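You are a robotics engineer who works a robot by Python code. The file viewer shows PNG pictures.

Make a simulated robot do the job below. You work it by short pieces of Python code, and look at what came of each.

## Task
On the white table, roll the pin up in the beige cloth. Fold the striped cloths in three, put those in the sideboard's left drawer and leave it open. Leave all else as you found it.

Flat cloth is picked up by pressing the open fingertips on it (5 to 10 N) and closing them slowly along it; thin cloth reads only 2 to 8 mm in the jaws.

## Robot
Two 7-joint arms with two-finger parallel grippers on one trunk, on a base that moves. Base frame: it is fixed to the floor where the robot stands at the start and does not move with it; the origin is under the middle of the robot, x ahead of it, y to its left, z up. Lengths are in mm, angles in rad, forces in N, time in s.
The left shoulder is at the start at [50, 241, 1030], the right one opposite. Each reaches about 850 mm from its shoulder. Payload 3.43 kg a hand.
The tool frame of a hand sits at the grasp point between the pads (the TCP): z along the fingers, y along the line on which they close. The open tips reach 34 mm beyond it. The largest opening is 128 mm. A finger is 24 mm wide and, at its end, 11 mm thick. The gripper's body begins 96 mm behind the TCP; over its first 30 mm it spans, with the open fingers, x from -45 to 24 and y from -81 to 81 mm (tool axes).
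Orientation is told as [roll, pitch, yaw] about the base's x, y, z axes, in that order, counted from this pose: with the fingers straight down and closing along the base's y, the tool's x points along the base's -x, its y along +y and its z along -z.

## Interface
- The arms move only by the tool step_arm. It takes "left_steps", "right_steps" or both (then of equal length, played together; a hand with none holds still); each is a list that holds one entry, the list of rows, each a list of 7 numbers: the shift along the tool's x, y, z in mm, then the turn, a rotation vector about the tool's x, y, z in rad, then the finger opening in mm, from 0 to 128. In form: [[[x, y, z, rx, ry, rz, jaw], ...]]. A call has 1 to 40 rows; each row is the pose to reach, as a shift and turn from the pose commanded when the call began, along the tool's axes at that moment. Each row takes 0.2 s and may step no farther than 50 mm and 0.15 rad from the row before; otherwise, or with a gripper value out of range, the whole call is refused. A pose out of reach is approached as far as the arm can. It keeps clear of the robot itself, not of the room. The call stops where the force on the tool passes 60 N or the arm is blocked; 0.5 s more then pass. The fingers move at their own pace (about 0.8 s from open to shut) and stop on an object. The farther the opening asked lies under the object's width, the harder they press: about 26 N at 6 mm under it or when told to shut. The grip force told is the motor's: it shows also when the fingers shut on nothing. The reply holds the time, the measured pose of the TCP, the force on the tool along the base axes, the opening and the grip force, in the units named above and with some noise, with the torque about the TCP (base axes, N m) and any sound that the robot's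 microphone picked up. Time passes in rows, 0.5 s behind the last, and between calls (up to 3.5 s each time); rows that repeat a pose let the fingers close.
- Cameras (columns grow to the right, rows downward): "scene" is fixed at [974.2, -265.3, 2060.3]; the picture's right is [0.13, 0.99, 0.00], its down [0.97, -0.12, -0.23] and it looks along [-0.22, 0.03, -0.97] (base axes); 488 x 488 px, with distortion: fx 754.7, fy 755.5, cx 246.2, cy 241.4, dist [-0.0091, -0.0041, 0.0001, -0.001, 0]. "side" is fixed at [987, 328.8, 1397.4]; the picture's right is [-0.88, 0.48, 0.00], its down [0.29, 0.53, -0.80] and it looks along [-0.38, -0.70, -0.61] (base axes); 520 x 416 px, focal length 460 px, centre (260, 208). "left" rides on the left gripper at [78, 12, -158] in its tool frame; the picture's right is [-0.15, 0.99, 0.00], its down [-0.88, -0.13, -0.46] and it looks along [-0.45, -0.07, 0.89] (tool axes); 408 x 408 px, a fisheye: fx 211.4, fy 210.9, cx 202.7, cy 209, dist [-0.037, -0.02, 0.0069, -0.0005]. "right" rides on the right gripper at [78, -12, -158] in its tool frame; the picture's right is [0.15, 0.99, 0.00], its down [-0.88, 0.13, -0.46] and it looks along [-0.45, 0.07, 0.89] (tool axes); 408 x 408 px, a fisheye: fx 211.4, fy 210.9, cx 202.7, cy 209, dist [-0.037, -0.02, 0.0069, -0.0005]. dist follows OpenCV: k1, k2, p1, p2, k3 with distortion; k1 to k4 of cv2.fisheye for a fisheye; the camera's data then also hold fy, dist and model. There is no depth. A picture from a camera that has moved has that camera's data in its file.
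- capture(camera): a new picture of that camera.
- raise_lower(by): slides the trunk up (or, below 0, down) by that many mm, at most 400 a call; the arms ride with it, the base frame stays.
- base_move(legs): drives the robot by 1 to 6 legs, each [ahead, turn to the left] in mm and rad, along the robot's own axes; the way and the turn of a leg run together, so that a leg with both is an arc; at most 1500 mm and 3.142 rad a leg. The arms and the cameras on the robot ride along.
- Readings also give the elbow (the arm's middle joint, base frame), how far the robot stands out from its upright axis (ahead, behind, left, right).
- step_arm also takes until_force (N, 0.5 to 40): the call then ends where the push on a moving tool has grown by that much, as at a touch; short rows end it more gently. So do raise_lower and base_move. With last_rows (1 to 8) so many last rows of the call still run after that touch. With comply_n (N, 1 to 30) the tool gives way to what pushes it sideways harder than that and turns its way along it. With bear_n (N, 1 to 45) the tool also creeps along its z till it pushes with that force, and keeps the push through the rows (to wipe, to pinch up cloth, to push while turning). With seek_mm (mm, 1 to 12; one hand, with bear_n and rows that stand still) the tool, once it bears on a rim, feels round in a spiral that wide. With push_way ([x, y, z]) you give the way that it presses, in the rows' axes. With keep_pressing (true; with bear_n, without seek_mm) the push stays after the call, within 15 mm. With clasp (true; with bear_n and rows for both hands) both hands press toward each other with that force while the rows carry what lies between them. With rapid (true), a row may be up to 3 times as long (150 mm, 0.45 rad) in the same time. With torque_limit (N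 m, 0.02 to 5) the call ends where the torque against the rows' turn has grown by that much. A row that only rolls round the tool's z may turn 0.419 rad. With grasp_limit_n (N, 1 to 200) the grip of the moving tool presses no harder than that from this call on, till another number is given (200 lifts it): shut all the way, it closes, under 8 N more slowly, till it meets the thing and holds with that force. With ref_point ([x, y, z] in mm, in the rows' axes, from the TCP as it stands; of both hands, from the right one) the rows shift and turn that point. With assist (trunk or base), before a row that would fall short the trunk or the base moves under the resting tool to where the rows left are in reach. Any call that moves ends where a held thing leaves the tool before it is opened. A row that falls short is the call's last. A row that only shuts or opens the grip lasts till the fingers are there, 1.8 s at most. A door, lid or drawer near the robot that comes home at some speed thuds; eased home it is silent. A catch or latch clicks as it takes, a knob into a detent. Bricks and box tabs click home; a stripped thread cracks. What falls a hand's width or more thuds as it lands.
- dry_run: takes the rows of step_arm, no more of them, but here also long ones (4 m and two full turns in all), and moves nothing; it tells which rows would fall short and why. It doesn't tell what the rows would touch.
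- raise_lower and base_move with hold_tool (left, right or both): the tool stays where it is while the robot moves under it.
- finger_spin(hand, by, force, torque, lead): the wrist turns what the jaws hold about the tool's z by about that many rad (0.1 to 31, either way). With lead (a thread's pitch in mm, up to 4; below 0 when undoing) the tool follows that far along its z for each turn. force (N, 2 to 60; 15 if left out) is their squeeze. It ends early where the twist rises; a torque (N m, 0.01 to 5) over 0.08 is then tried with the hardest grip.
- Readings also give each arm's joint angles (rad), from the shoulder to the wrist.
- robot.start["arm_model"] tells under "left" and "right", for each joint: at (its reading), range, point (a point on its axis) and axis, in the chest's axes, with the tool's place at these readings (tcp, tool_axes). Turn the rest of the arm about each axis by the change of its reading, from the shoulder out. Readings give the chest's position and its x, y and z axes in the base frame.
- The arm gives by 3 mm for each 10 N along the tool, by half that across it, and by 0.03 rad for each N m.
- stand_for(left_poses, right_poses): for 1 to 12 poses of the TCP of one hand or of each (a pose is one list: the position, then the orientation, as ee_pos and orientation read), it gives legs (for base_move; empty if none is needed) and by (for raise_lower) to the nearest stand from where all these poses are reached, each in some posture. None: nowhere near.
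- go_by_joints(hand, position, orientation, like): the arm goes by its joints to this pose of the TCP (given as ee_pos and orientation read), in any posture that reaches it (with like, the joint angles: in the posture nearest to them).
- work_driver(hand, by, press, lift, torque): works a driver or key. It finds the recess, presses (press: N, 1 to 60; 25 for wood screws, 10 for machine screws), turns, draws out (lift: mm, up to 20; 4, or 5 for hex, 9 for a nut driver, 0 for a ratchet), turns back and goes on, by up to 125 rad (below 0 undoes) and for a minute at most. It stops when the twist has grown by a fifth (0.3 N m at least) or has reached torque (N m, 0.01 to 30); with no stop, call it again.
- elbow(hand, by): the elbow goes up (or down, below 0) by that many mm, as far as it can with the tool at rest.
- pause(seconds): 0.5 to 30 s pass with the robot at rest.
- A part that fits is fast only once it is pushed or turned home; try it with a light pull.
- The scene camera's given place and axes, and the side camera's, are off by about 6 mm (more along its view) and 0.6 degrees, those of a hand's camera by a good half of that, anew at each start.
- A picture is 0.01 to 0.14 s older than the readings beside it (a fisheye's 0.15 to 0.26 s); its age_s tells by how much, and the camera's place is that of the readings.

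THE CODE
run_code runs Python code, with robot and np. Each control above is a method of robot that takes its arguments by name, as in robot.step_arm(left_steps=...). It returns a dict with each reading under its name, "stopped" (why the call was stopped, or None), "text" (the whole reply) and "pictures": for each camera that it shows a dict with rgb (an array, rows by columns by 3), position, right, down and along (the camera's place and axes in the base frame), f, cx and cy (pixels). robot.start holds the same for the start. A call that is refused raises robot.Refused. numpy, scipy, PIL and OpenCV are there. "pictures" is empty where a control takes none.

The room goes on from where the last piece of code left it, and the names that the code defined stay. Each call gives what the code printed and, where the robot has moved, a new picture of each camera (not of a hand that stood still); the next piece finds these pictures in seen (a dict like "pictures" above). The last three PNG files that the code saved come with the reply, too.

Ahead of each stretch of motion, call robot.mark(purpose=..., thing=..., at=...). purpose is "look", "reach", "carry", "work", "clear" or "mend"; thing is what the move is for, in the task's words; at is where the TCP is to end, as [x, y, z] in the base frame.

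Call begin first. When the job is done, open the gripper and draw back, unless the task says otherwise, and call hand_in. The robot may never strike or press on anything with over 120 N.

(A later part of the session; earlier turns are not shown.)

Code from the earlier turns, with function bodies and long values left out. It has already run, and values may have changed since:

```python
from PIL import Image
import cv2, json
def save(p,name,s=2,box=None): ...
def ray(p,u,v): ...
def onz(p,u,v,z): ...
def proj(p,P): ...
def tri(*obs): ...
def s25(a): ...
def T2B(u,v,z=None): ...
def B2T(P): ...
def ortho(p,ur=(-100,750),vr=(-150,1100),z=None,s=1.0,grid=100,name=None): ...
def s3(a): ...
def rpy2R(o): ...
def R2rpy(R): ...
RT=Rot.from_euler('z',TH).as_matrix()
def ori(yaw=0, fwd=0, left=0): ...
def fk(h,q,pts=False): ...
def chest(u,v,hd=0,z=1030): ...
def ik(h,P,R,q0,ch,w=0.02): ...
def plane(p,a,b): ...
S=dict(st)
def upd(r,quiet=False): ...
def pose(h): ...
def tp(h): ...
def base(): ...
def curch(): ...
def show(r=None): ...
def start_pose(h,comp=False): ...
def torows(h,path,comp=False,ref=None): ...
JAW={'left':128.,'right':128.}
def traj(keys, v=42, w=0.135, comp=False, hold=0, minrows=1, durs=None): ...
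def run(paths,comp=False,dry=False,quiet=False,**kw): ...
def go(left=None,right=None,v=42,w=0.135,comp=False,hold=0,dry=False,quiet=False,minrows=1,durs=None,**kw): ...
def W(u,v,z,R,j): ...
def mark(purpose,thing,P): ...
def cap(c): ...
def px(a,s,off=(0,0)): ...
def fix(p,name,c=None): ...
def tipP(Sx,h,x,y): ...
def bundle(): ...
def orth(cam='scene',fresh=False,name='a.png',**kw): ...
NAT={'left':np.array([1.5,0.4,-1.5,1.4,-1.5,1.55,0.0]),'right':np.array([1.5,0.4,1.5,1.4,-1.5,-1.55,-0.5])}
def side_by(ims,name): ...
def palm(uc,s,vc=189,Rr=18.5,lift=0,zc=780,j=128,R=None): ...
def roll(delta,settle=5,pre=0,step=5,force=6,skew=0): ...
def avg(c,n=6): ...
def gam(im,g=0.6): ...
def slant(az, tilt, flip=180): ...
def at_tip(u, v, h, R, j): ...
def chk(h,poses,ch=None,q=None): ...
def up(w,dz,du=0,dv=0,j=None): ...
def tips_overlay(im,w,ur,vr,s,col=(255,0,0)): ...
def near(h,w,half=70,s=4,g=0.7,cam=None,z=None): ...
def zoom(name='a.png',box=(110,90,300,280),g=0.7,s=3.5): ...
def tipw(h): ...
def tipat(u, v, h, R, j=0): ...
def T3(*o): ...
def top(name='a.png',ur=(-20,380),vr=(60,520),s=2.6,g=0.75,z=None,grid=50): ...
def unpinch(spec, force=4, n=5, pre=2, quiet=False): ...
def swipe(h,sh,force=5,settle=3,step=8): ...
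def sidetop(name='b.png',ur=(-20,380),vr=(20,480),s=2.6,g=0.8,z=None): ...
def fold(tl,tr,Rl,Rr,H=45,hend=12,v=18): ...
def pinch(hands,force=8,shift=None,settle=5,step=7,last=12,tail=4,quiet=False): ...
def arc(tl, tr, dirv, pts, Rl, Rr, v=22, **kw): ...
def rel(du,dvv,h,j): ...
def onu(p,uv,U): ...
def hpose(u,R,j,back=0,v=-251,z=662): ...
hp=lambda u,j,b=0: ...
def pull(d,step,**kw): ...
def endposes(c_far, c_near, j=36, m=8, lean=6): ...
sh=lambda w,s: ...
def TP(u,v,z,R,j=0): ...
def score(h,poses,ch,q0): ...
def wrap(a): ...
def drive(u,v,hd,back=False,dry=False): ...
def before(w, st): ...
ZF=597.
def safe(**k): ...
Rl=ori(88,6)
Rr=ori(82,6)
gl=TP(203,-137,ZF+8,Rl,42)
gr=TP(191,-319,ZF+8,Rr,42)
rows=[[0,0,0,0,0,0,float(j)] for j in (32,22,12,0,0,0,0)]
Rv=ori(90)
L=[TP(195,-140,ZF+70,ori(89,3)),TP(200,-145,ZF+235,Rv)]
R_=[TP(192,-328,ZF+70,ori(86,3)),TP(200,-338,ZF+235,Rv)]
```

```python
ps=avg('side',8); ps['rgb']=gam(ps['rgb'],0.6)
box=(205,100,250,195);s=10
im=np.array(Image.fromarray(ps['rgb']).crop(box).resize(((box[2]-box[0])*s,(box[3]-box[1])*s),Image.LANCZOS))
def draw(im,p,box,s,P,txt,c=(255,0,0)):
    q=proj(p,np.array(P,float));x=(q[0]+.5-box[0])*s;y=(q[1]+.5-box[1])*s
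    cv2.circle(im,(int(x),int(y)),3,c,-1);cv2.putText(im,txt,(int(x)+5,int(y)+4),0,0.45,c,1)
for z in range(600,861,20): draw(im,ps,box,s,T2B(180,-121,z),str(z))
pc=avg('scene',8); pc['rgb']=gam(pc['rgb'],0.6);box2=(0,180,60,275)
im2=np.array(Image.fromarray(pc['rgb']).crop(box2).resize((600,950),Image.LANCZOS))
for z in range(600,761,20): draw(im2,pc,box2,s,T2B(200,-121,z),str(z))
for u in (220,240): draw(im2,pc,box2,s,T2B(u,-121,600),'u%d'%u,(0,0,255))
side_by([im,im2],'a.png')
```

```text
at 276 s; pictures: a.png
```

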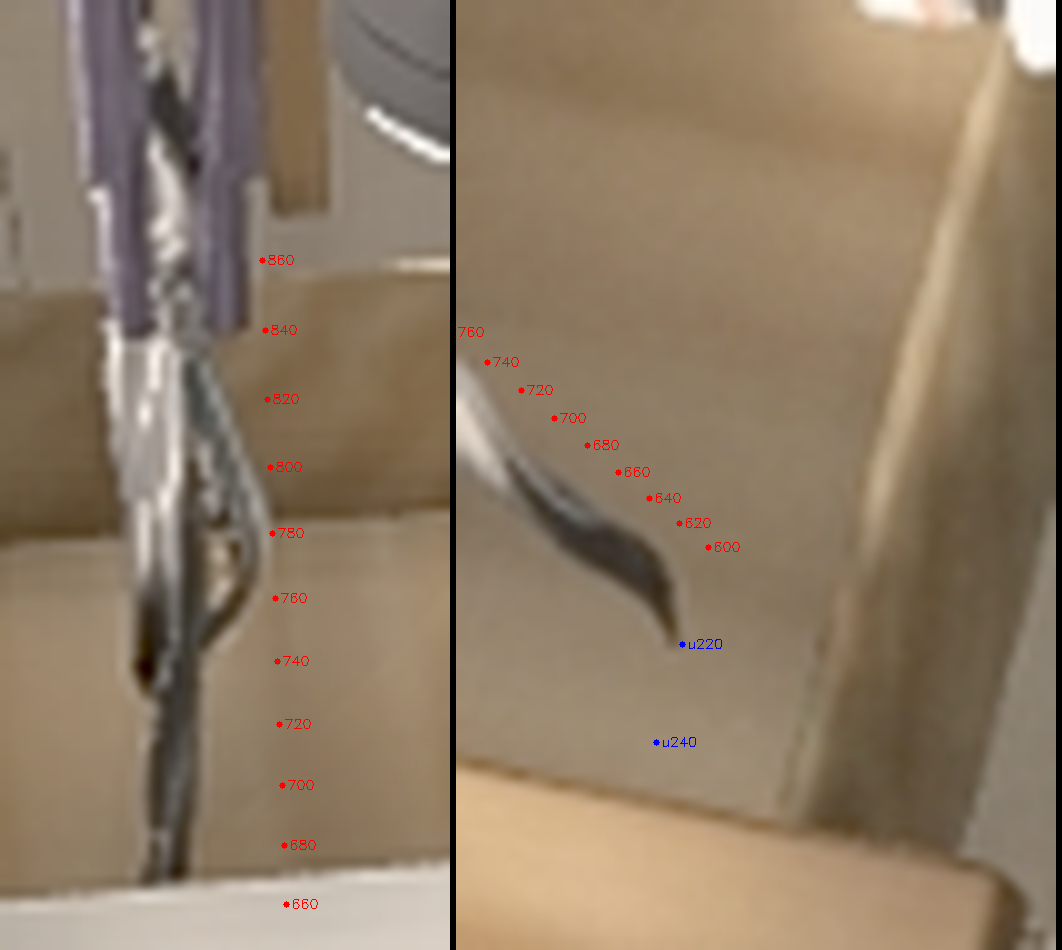

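```python
pl=avg('left',8); pl['rgb']=gam(pl['rgb'],0.7); pr=avg('right',8); pr['rgb']=gam(pr['rgb'],0.7)
bl=(165,140,235,210);br=(170,135,240,205);s=8
A=np.array(Image.fromarray(pl['rgb']).crop(bl).resize((560,560),Image.LANCZOS));B=np.array(Image.fromarray(pr['rgb']).crop(br).resize((560,560),Image.LANCZOS))
c=px((672-456,648),10,(0,180))
for z in range(590,661,10):
    P=onz(pc,*c,z);print(z,B2T(P).round());draw(A,pl,bl,s,P,str(z) if z%30==0 else '')
for z in range(590,841,25): draw(B,pr,br,s,T2B(200,-360,z),str(z))
side_by([A,B],'a.png')
```

```text
590 [ 219. -126.  590.]
600 [ 221. -123.  600.]
610 [ 223. -119.  610.]
620 [ 224. -116.  620.]
630 [ 226. -112.  630.]
640 [ 228. -109.  640.]
650 [ 230. -106.  650.]
660 [ 231. -102.  660.]
at 276 s; pictures: a.png
```

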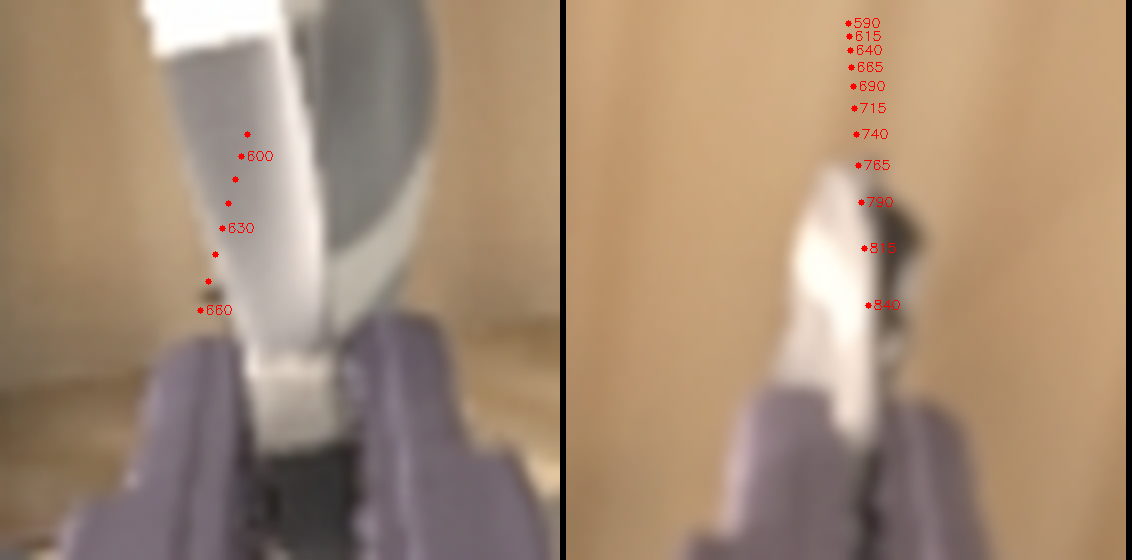

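```python
uc=100
def both(pts,vl,vr,Rl,Rr,z0):
    # pts: (u,h,left offset in h)
    return [TP(u,vl,z0+h-d,Rl) for u,h,d in pts],[TP(u,vr,z0+h+d,Rr) for u,h,d in pts]
L,R_=both([(205,205,7),(172,166,7),(132,126,6),(uc,94,4)],-148,-340,Rv,Rv,ZF)
mark('mend','black striped cloth',R_[-1][0])
if safe(left=L,right=R_):
    go(left=L,right=R_,v=20)
    pl=avg('left',4); pl['rgb']=gam(pl['rgb'],0.6);pr=avg('right',4); pr['rgb']=gam(pr['rgb'],0.6)
    side_by([ortho(pl,ur=(50,280),vr=(-400,-80),s=2,grid=20,z=600),ortho(pr,ur=(50,280),vr=(-400,-80),s=2,grid=20,z=600)],'a.png')
    save(avg('side',3),'side.png',5,(170,40,330,210))
```

```text
t 278.4 stopped None base [-282.    90.4  -27.2] chest z 1021.2
  l [ 100.1 -148.7  720.4] z [-0. -0. -1.] x [-0. -1.  0.] F [0.7 1.1 1.4] w 11.8 g 26.0 q [ 1.47  0.1  -1.65  1.42 -1.66  1.46  0.23]
  r [  99.9 -340.5  728.9] z [-0. -0. -1.] x [-0. -1.  0.] F [1.4 0.  1. ] w 2.6 g 26.2 q [ 1.44  0.61 -1.54  1.4   1.47 -1.51 -1.25]
  | left joints allow a turn about the tool's z of: [3.142, -2.793] | right joints allow a turn about the tool's z of: [4.189, -1.745]
at 279 s; pictures: scene, right, left, side, a.png, side.png
```

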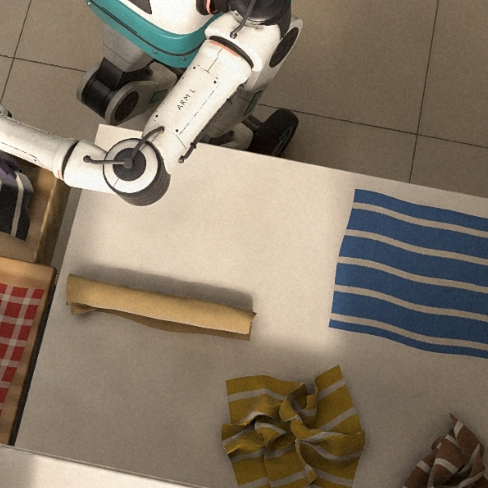

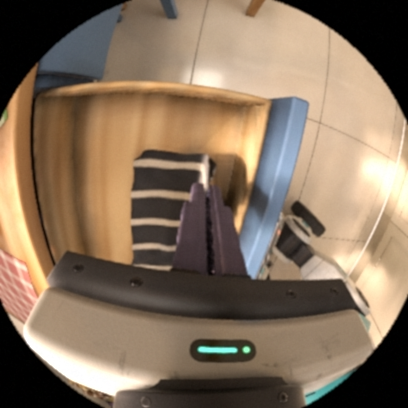

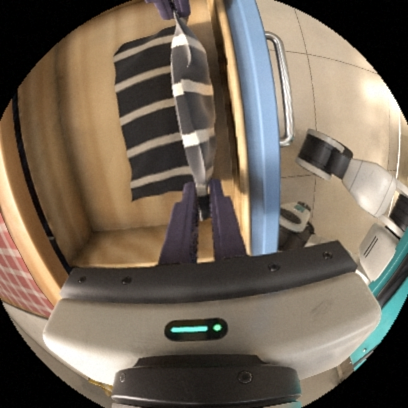

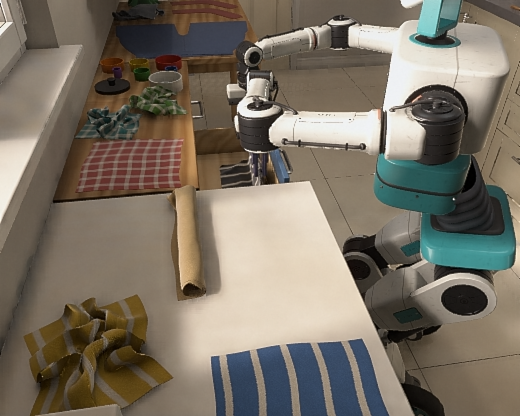

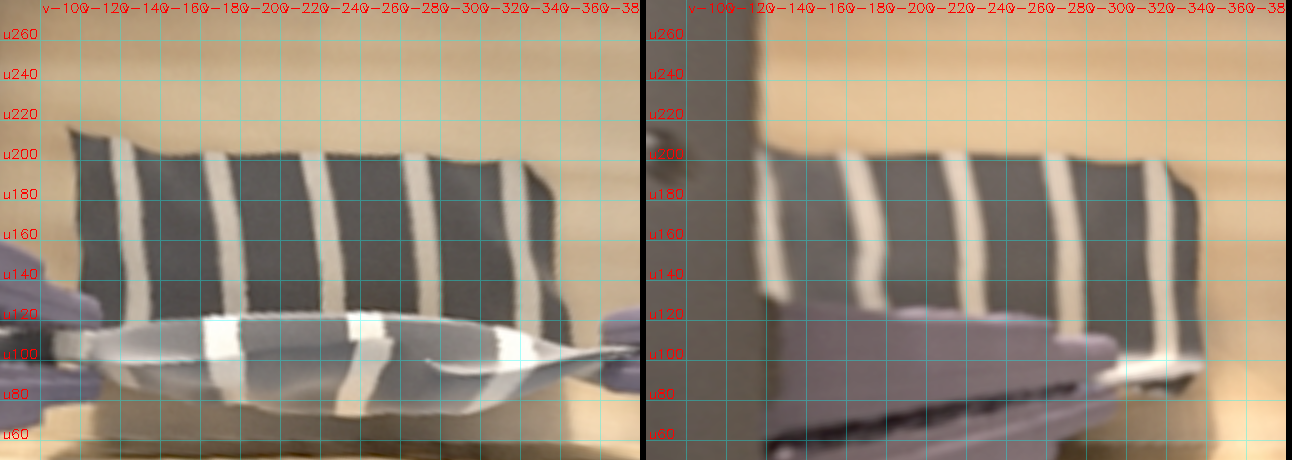

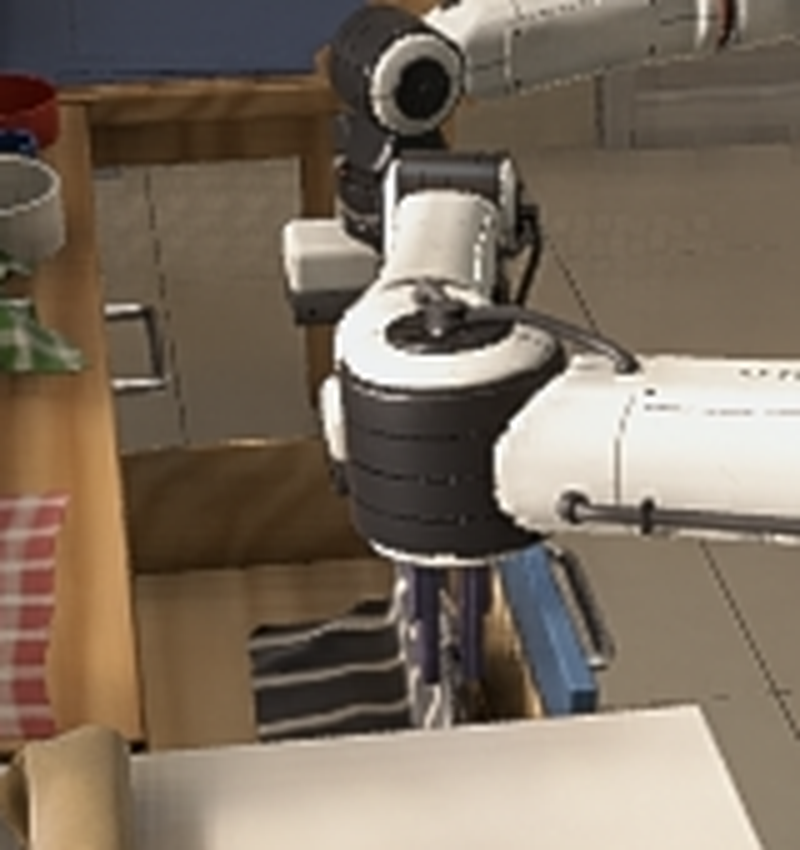

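```python
pl=avg('left',8); pl['rgb']=gam(pl['rgb'],0.5);pr=avg('right',8); pr['rgb']=gam(pr['rgb'],0.5)
save(pl,'a.png',5,(90,10,240,220)); save(pr,'b.png',8,(115,135,225,230))
ps=avg('side',8); ps['rgb']=gam(ps['rgb'],0.55); save(ps,'c.png',16,(208,152,262,192))
```

```text
at 279 s; pictures: a.png, b.png, c.png
```

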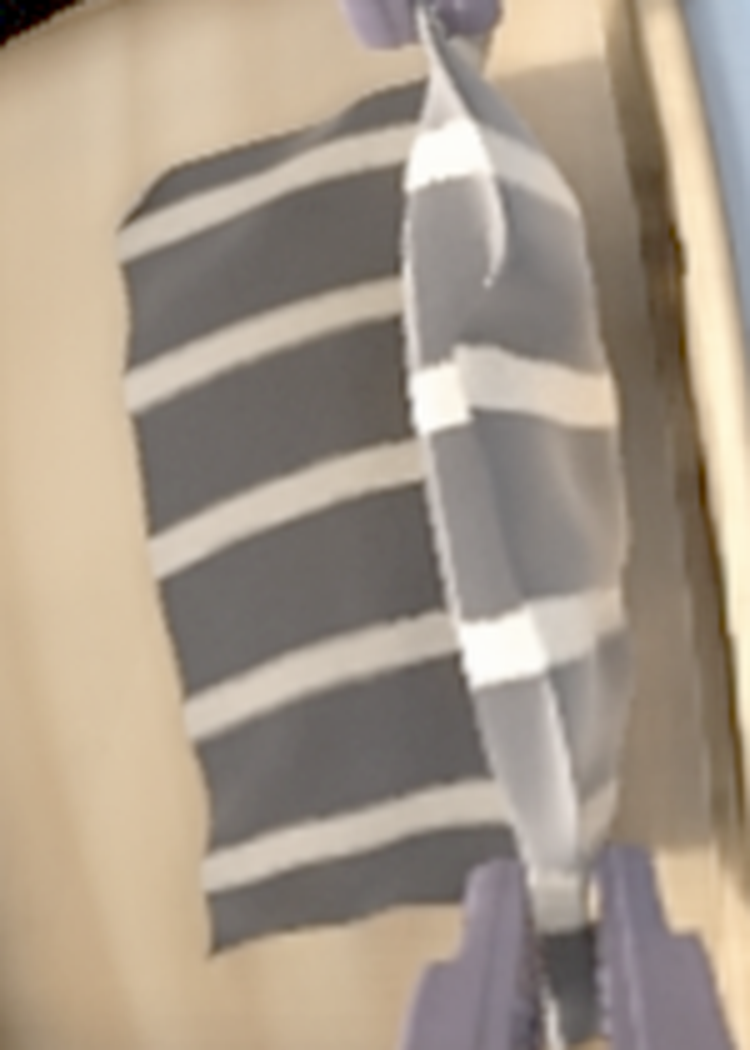

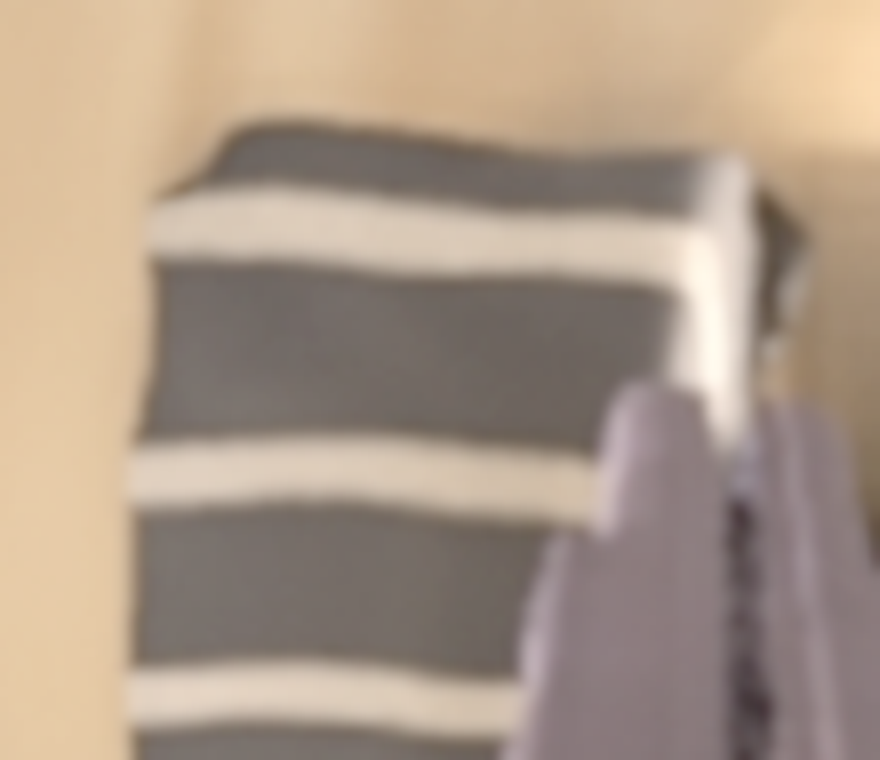

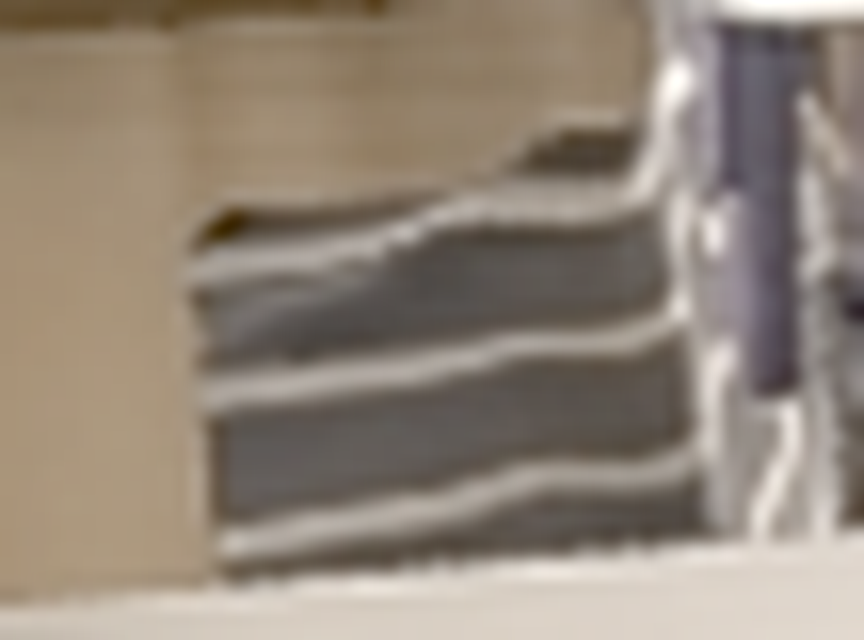

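```python
pts=[(uc+10,90,3),(uc+41,77,2),(uc+57,61,1),(uc+72,41,0),(uc+83,21,0),(uc+88,10,0)]
L=[TP(u,-146+ (u-uc)*0.14,ZF+h-d,Rv) for u,h,d in pts];R_=[TP(u,-338+(u-uc)*0.14,ZF+h+d,Rv) for u,h,d in pts]
mark('mend','black striped cloth',R_[-1][0])
if safe(left=L,right=R_):
    go(left=L,right=R_,v=18)
    pl=avg('left',4); pl['rgb']=gam(pl['rgb'],0.6);pr=avg('right',4); pr['rgb']=gam(pr['rgb'],0.6)
    side_by([ortho(pl,ur=(50,280),vr=(-400,-80),s=2,grid=20,z=603),ortho(pr,ur=(50,280),vr=(-400,-80),s=2,grid=20,z=603)],'a.png')
```

```text
t 281.0 stopped None base [-282.    90.4  -27.2] chest z 1022.1
  l [ 187.3 -132.9  641.4] z [ 0. -0. -1.] x [ 0.01 -1.    0.  ] F [-0.2  0.   1.5] w 11.8 g 26.1 q [ 1.35  0.12 -1.7   1.11 -1.71  1.33 -0.07]
  r [ 187.5 -325.2  641.5] z [-0. -0. -1.] x [-0. -1.  0.] F [-1.6  0.9  1.3] w 2.6 g 26.0 q [ 1.32  0.2  -1.57  0.72  1.44 -1.35 -1.51]
  | left joints allow a turn about the tool's z of: [2.793, -3.142] | right joints allow a turn about the tool's z of: [4.538, -1.396]
at 281 s; pictures: scene, right, left, side, a.png
```

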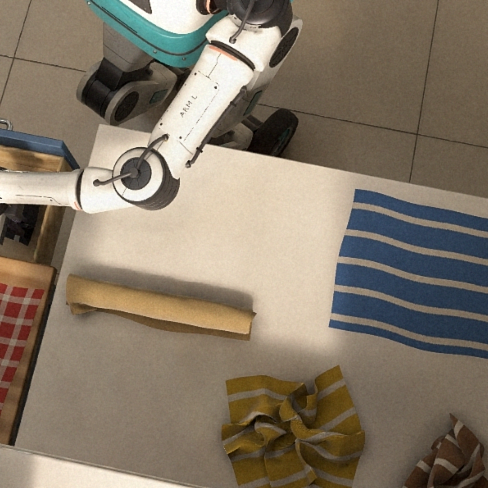

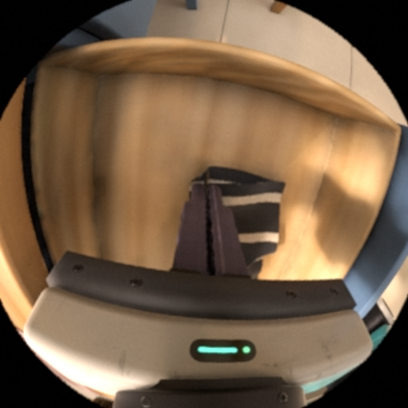

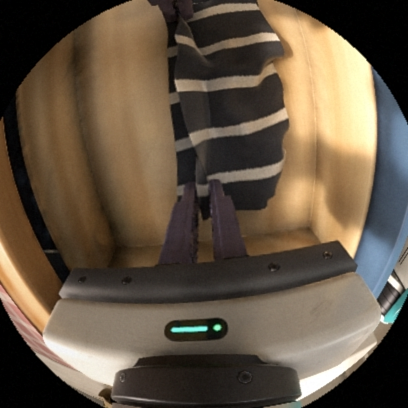

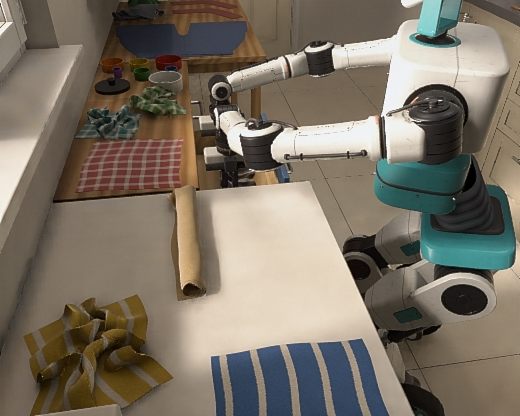

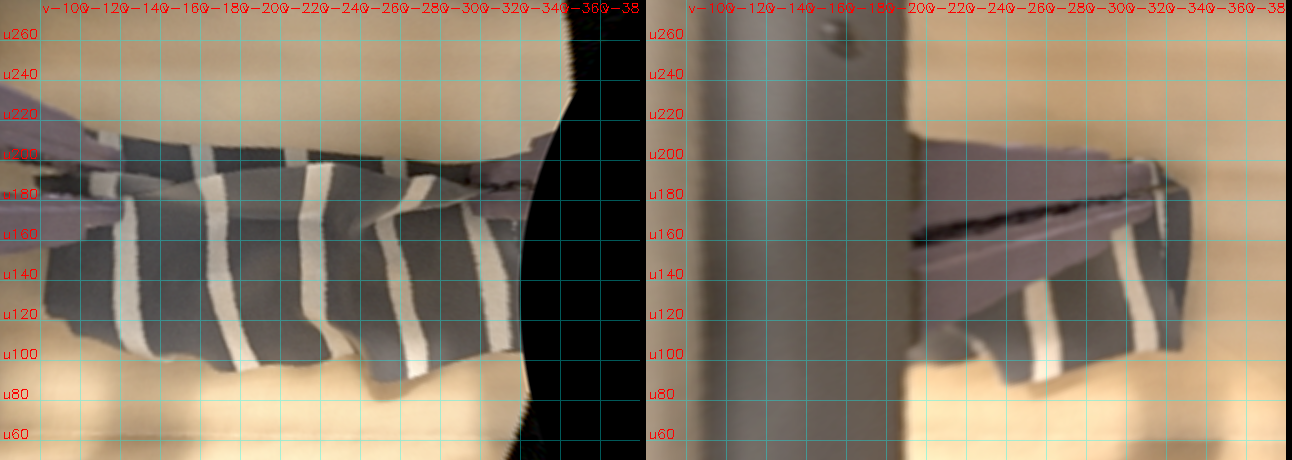

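```python
def shifted(h,du,dv,dz,j,R=None):
    P,R0=pose(h);return (P+RT@np.array([du,dv,dz]),R0 if R is None else R,j)
mark('clear','black striped cloth',T2B(170,-325,800))
L=[shifted('left',5,0,0,22),shifted('left',13,0,3,36),shifted('left',13,0,45,40),shifted('left',-15,-5,170,40)]
R_=[shifted('right',5,0,0,18),shifted('right',13,0,3,36),shifted('right',13,0,45,40),shifted('right',-15,0,170,40)]
go(left=L,right=R_,v=30,durs=[2,2,2,0])
pl=avg('left',6); pl['rgb']=gam(pl['rgb'],0.55)
ortho(pl,ur=(60,300),vr=(-380,-80),s=3.2,grid=20,z=606,name='a.png')
ps=avg('side',8); ps['rgb']=gam(ps['rgb'],0.55); save(ps,'c.png',16,(208,152,262,192))
```

```text
t 283.7 stopped None base [-282.    90.4  -27.2] chest z 1020.9
  l [ 173.1 -139.   811.4] z [ 0.  0. -1.] x [ 0.01 -1.   -0.  ] F [ 0.5 -0.8 -1.2] w 39.6 g 0.0 q [ 1.62  0.15 -1.56  1.25 -1.54  1.61  0.02]
  r [ 172.8 -325.7  811.2] z [-0. -0. -1.] x [-0. -1.  0.] F [ 0.9 -0.1 -1.5] w 39.6 g 0.1 q [ 1.58  0.34 -1.49  1.01  1.53 -1.65 -1.38]
  | left joints allow a turn about the tool's z of: [2.967, -2.967] | right joints allow a turn about the tool's z of: [4.363, -1.571]
at 284 s; pictures: scene, right, left, side, a.png, c.png
```

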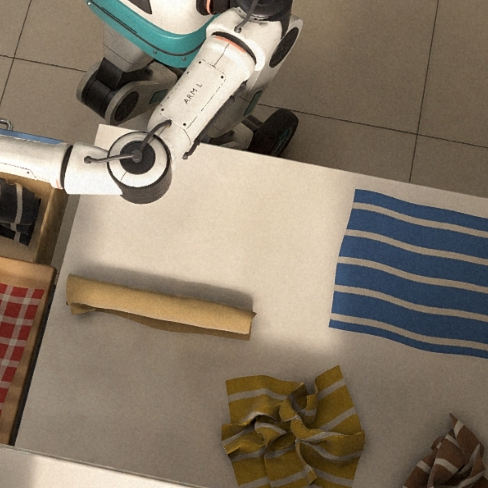

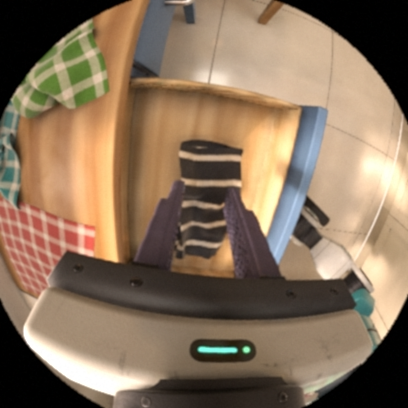

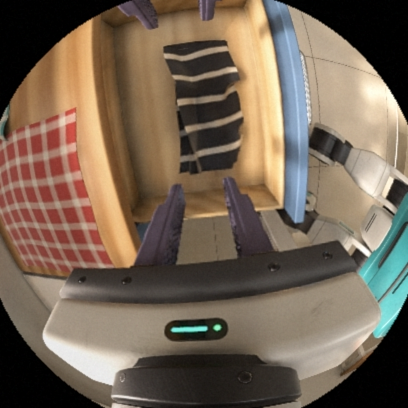

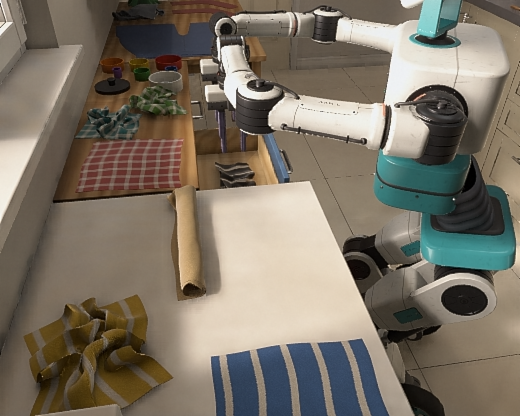

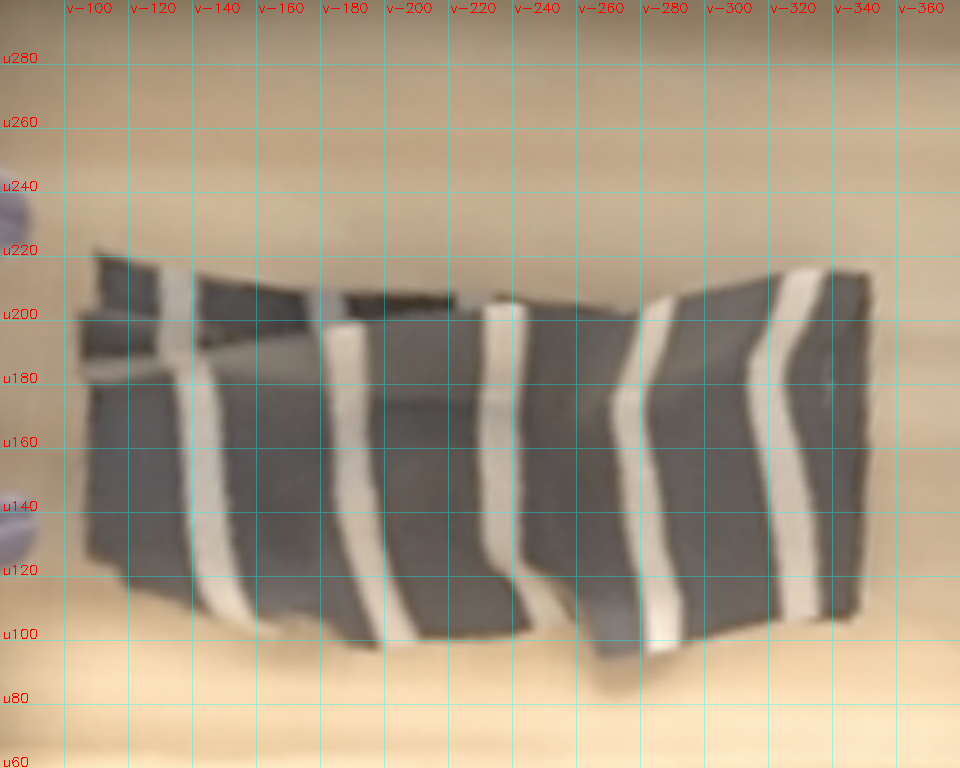

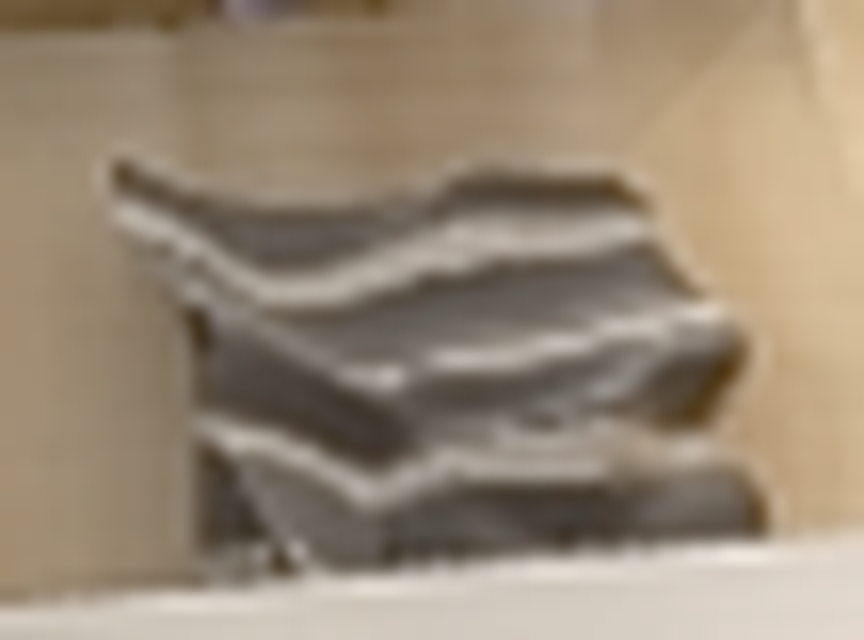

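```python
top('a.png',ur=(-20,640),vr=(280,800),s=1.6)
ql=np.array(S['left_joint angles']);qr=np.array(S['right_joint angles'])
R0=ori(0)
for st in [(-235,580,0,1025),(-250,560,0,1025),(-250,600,-10,1025),(-235,620,-10,1025),(-235,540,10,1025),(-250,620,0,1025),(-235,660,-15,1025)]:
    ch=chest(*st)
    L=[W(262,715,880,R0,0),W(262,715,795,R0,0),W(262,610,890,R0,0),W(262,500,800,R0,0),W(250,520,795,R0,0)]
    Rr_=[W(62,715,880,R0,0),W(62,715,795,R0,0),W(62,610,890,R0,0),W(62,500,800,R0,0),W(72,520,795,R0,0)]
    q0=NAT['left'].copy();q0[6]=-2.2;q1=NAT['right'].copy();q1[6]=1.2
    print(st,score('left',L,ch,q0),score('right',Rr_,ch,q1), score('right',Rr_[:2],ch,q1))
```

```text
(-235, 580, 0, 1025) (0, np.float64(0.26), array([ 1.58, -0.03, -1.56,  1.18, -1.57,  1.58, -1.94])) (0, np.float64(0.19), array([ 1.5 ,  0.45, -1.48,  2.19,  1.55, -1.66,  1.74])) (0, np.float64(0.19), array([ 1.55, -0.2 , -1.54,  1.62,  1.56, -1.61,  1.81]))
(-250, 560, 0, 1025) (0, np.float64(0.26), array([ 1.57,  0.02, -1.56,  1.17, -1.57,  1.59, -1.99])) (0, np.float64(0.13), array([ 1.5 ,  0.38, -1.48,  2.1 ,  1.54, -1.66,  1.71])) (0, np.float64(0.13), array([ 1.55, -0.26, -1.53,  1.49,  1.54, -1.61,  1.75]))
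(-250, 600, -10, 1025) (0, np.float64(0.25), array([ 1.57,  0.16, -1.55,  1.28, -1.58,  1.59, -1.84])) (0, np.float64(0.08), array([ 1.5 ,  0.33, -1.48,  2.03,  1.54, -1.66,  1.52])) (0, np.float64(0.08), array([ 1.55, -0.31, -1.54,  1.51,  1.55, -1.61,  1.64]))
(-235, 620, -10, 1025) (0, np.float64(0.25), array([ 1.58,  0.11, -1.56,  1.28, -1.57,  1.59, -1.79])) (0, np.float64(0.14), array([ 1.5 ,  0.4 , -1.48,  2.12,  1.55, -1.66,  1.54])) (0, np.float64(0.14), array([ 1.56, -0.24, -1.54,  1.63,  1.56, -1.6 ,  1.7 ]))
(-235, 540, 10, 1025) (0, np.float64(0.14), array([ 1.58, -0.16, -1.56,  1.06, -1.57,  1.58, -2.09])) (0, np.float64(0.19), array([ 1.5 ,  0.49, -1.48,  2.25,  1.56, -1.65,  1.92])) (0, np.float64(0.25), array([ 1.55, -0.14, -1.53,  1.6 ,  1.55, -1.61,  1.92]))
(-250, 620, 0, 1025) (0, np.float64(0.08), array([ 1.58, -0.2 , -1.56,  0.92, -1.57,  1.58, -2.03])) (0, np.float64(0.22), array([ 1.49,  0.6 , -1.47,  2.22,  1.55, -1.65,  1.62])) (0, np.float64(0.27), array([ 1.55, -0.06, -1.53,  1.73,  1.55, -1.61,  1.79]))
(-235, 660, -15, 1025) (0, np.float64(0.25), array([ 1.58,  0.11, -1.56,  1.24, -1.57,  1.58, -1.74])) (0, np.float64(0.19), array([ 1.5 ,  0.44, -1.48,  2.1 ,  1.55, -1.66,  1.39])) (0, np.float64(0.19), array([ 1.55, -0.2 , -1.54,  1.7 ,  1.56, -1.61,  1.64]))
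at 284 s; pictures: a.png
```

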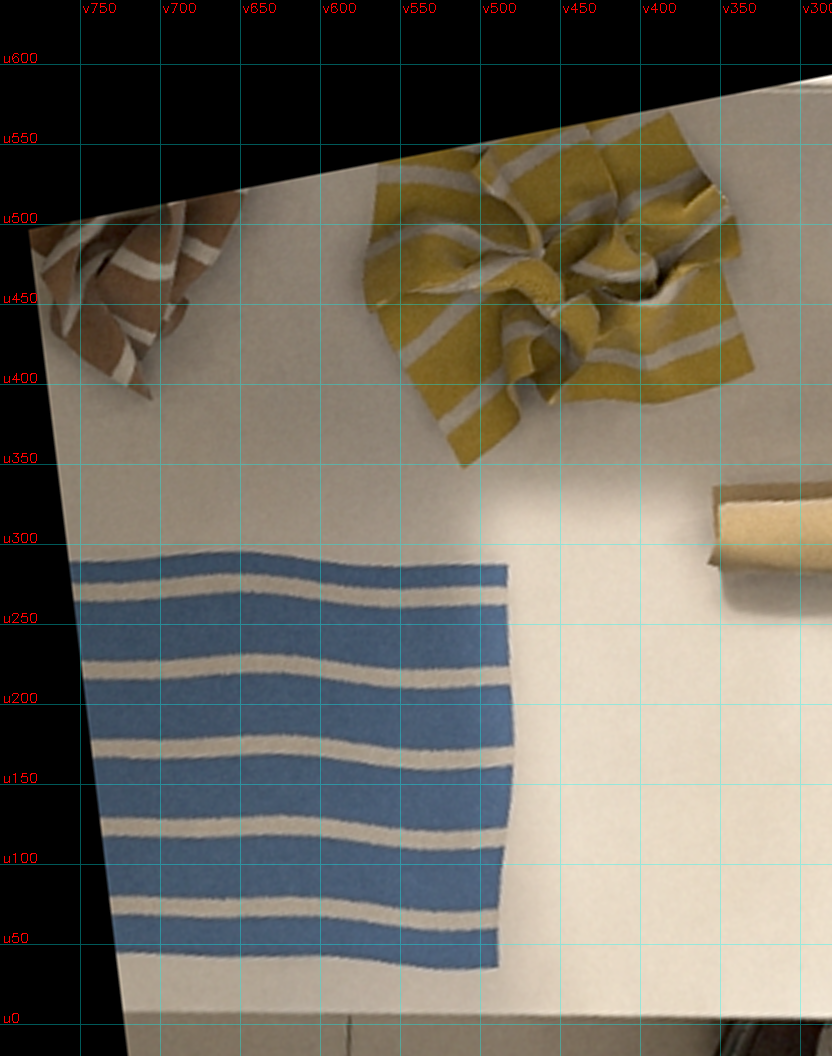

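```python
BS=(-240,585,0)
wl=before(W(250,715,900,R0,40),BS); wr=before(W(78,660,890,R0,40),BS)
print(B2T(wl[0]),B2T(wr[0]),drive(*BS,back=True,dry=True))
L=[W(185,-115,880,ori(75),40),W(210,-55,900,ori(25),40),wl]; R_=[W(130,-310,875,ori(60),40),W(45,-180,890,ori(10),40),wr]
mark('reach','blue striped cloth',T2B(78,660,890))
if safe(left=L,right=R_):
    go(left=L,right=R_)
    save(cap('side'),'side.png',2)
```

```text
[213.16 -18.29 900.  ] [ 35.07  11.55 890.  ] [[0, -1.1799983308919268], [-496.3319671392085, 0], [0, 1.6554983308919269]]
t 288.2 stopped None base [-282.    90.4  -27.2] chest z 1022.4
  l [213.8 -18.7 900.1] z [ 0. -0. -1.] x [-0.89  0.46 -0.  ] F [ 0.9 -0.   0.4] w 39.6 g 0.0 q [ 1.75  0.52 -1.47  1.52 -1.42  1.76 -2.12]
  r [ 33.1  11.4 889.8] z [ 0.  0. -1.] x [-0.89  0.46  0.  ] F [ 0.5 -2.  -0.1] w 39.6 g 0.1 q [ 1.82 -0.   -1.46  1.72  1.83 -1.64  1.74]
  | left joints allow a turn about the tool's z of: [0.873, -5.236] | right joints allow a turn about the tool's z of: [1.92, -4.712]
at 288 s; pictures: scene, right, left, side, side.png
```

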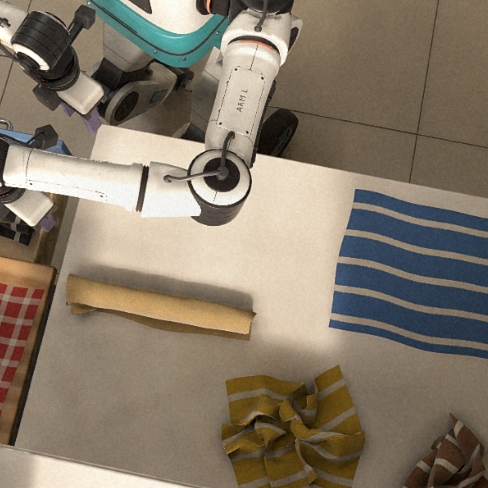

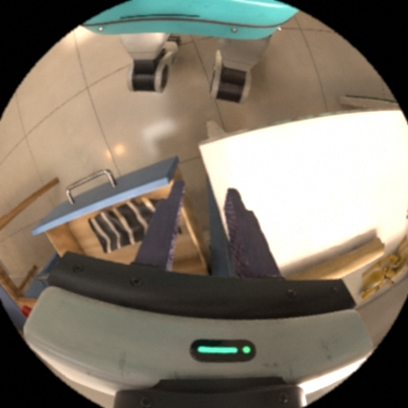

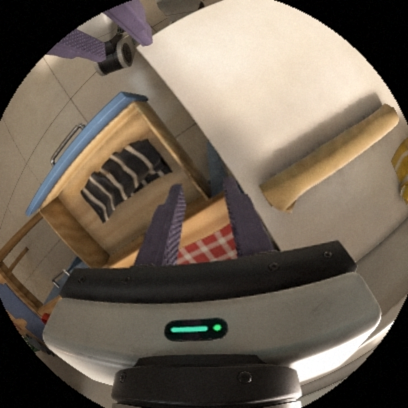

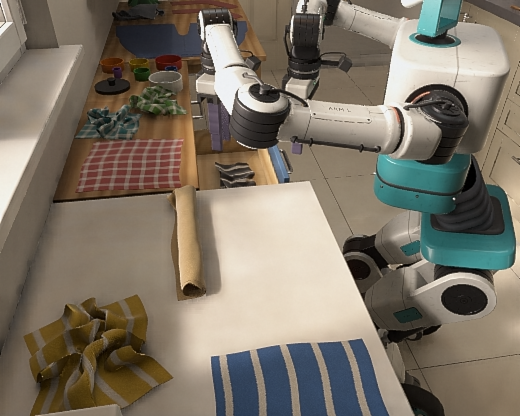

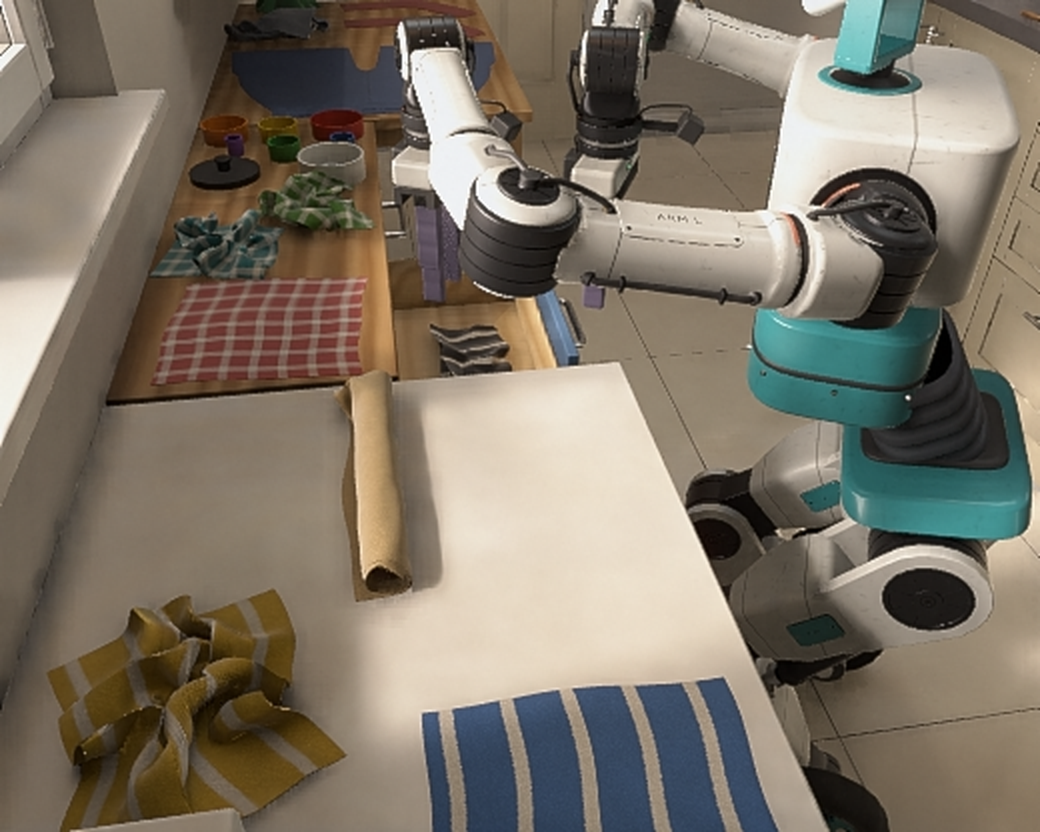

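```python
drive(*BS,back=True)
pl=avg('left',5); pl['rgb']=gam(pl['rgb'],0.8);pr=avg('right',5); pr['rgb']=gam(pr['rgb'],0.8)
side_by([ortho(pl,ur=(0,420),vr=(440,900),s=1.6,grid=50),ortho(pr,ur=(0,420),vr=(440,900),s=1.6,grid=50)],'a.png')
```

```text
t 297.9 stopped None base [-248.2  578.6    0.9] chest z 1022.4
  l [243.7 723.2 899.3] z [ 0. -0. -1.] x [-1.   -0.01 -0.  ] F [1.  1.1 0.1] w 39.6 g 0.1 q [ 1.75  0.52 -1.47  1.52 -1.42  1.76 -2.12]
  r [ 70.5 664.  889.9] z [-0.  0. -1.] x [-1.   -0.01  0.  ] F [ 0.5  2.3 -0.6] w 39.6 g 0.1 q [ 1.82  0.   -1.46  1.72  1.83 -1.64  1.74]
at 298 s; pictures: scene, right, left, side, a.png
```

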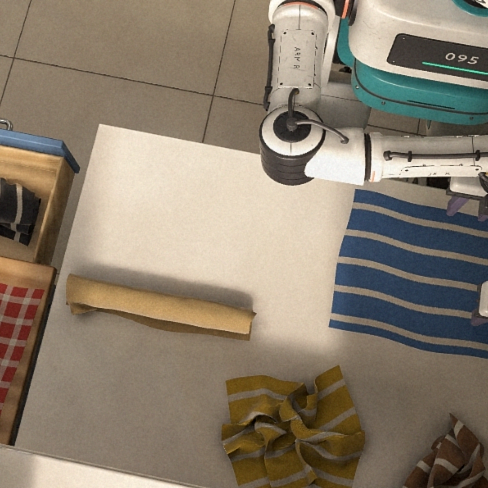

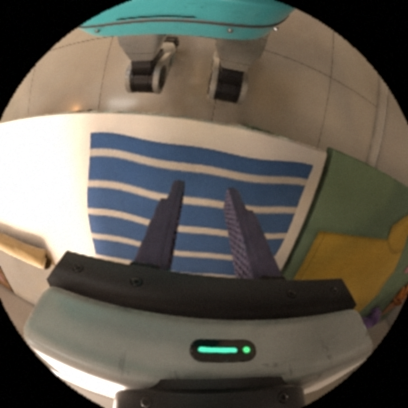

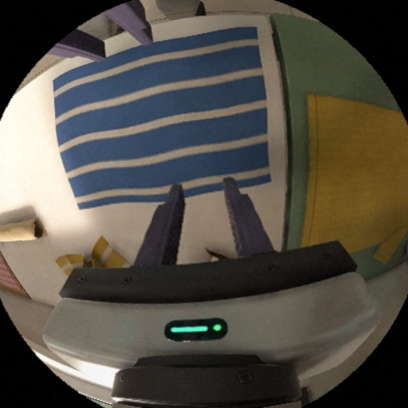

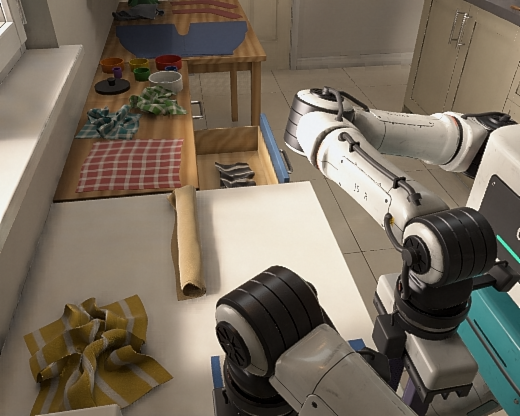

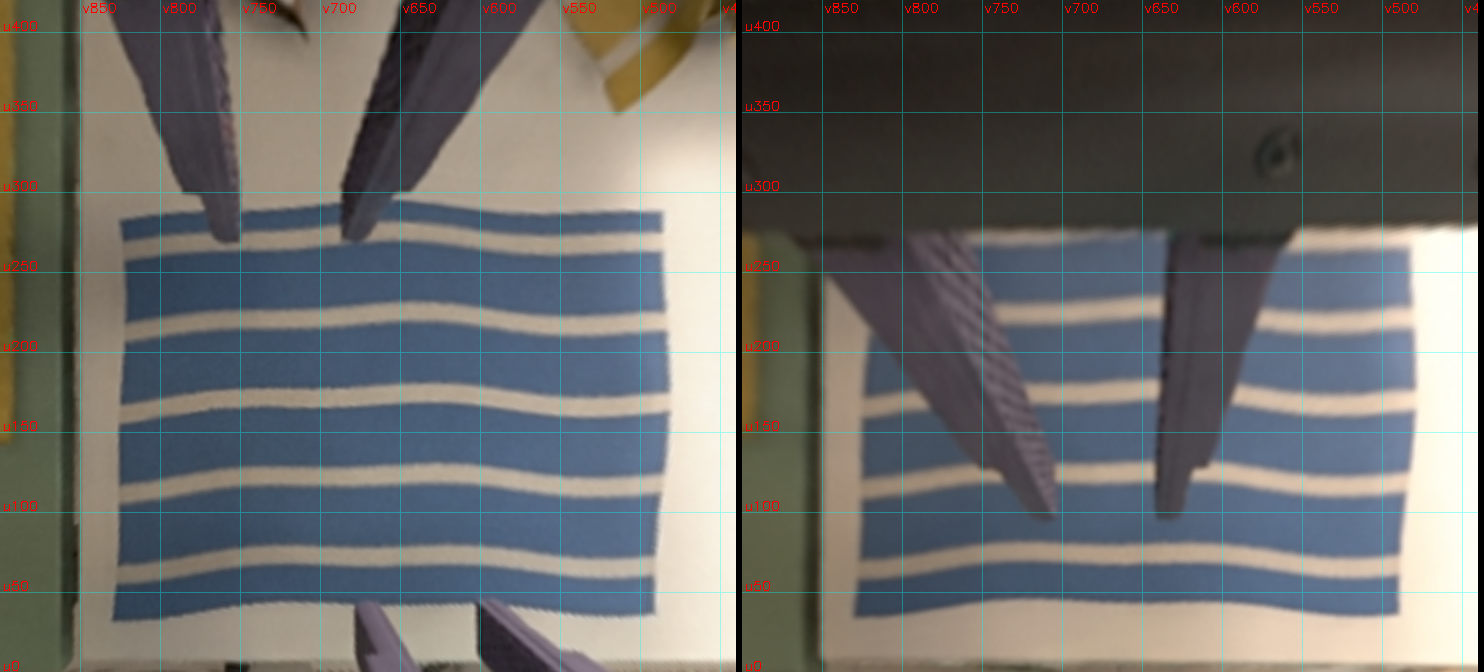

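```python
Rz=ori(1)
wl=W(262,712,797,Rz,40);wr=W(74,716,797,Rz,40)
mark('reach','blue striped cloth',wr[0])
L=[up(wl,30),wl];R_=[up(wr,30,0,-4),wr]
if safe(left=L,right=R_):
    go(left=L,right=R_,v=26,comp=True,quiet=True)
    pinch(['left','right'],force=9,shift={'left':(0,-19),'right':(0,-19)})
    zoom('b.png',g=0.8)
```

```text
t 302.5 stopped None base [-248.2  578.6    0.9] chest z 1022.5
  l [262.1 692.6 795.8] z [ 0.01 -0.   -1.  ] x [-1.   -0.02 -0.  ] F [-0.7  1.2  8.2] w 7.4 g 23.2 q [ 1.58  0.43 -1.55  1.47 -1.57  1.59 -2.1 ]
  r [ 74.4 698.5 795.5] z [-0.  0. -1.] x [-1.   -0.01  0.  ] F [0.8 4.3 8.6] w 0.7 g 1.2 q [ 1.66 -0.11 -1.62  1.64  1.66 -1.5   1.74]
  | left joints allow a turn about the tool's z of: [0.873, -5.061] | right joints allow a turn about the tool's z of: [1.222, -4.712]
at 303 s; pictures: scene, right, left, side, b.png
```

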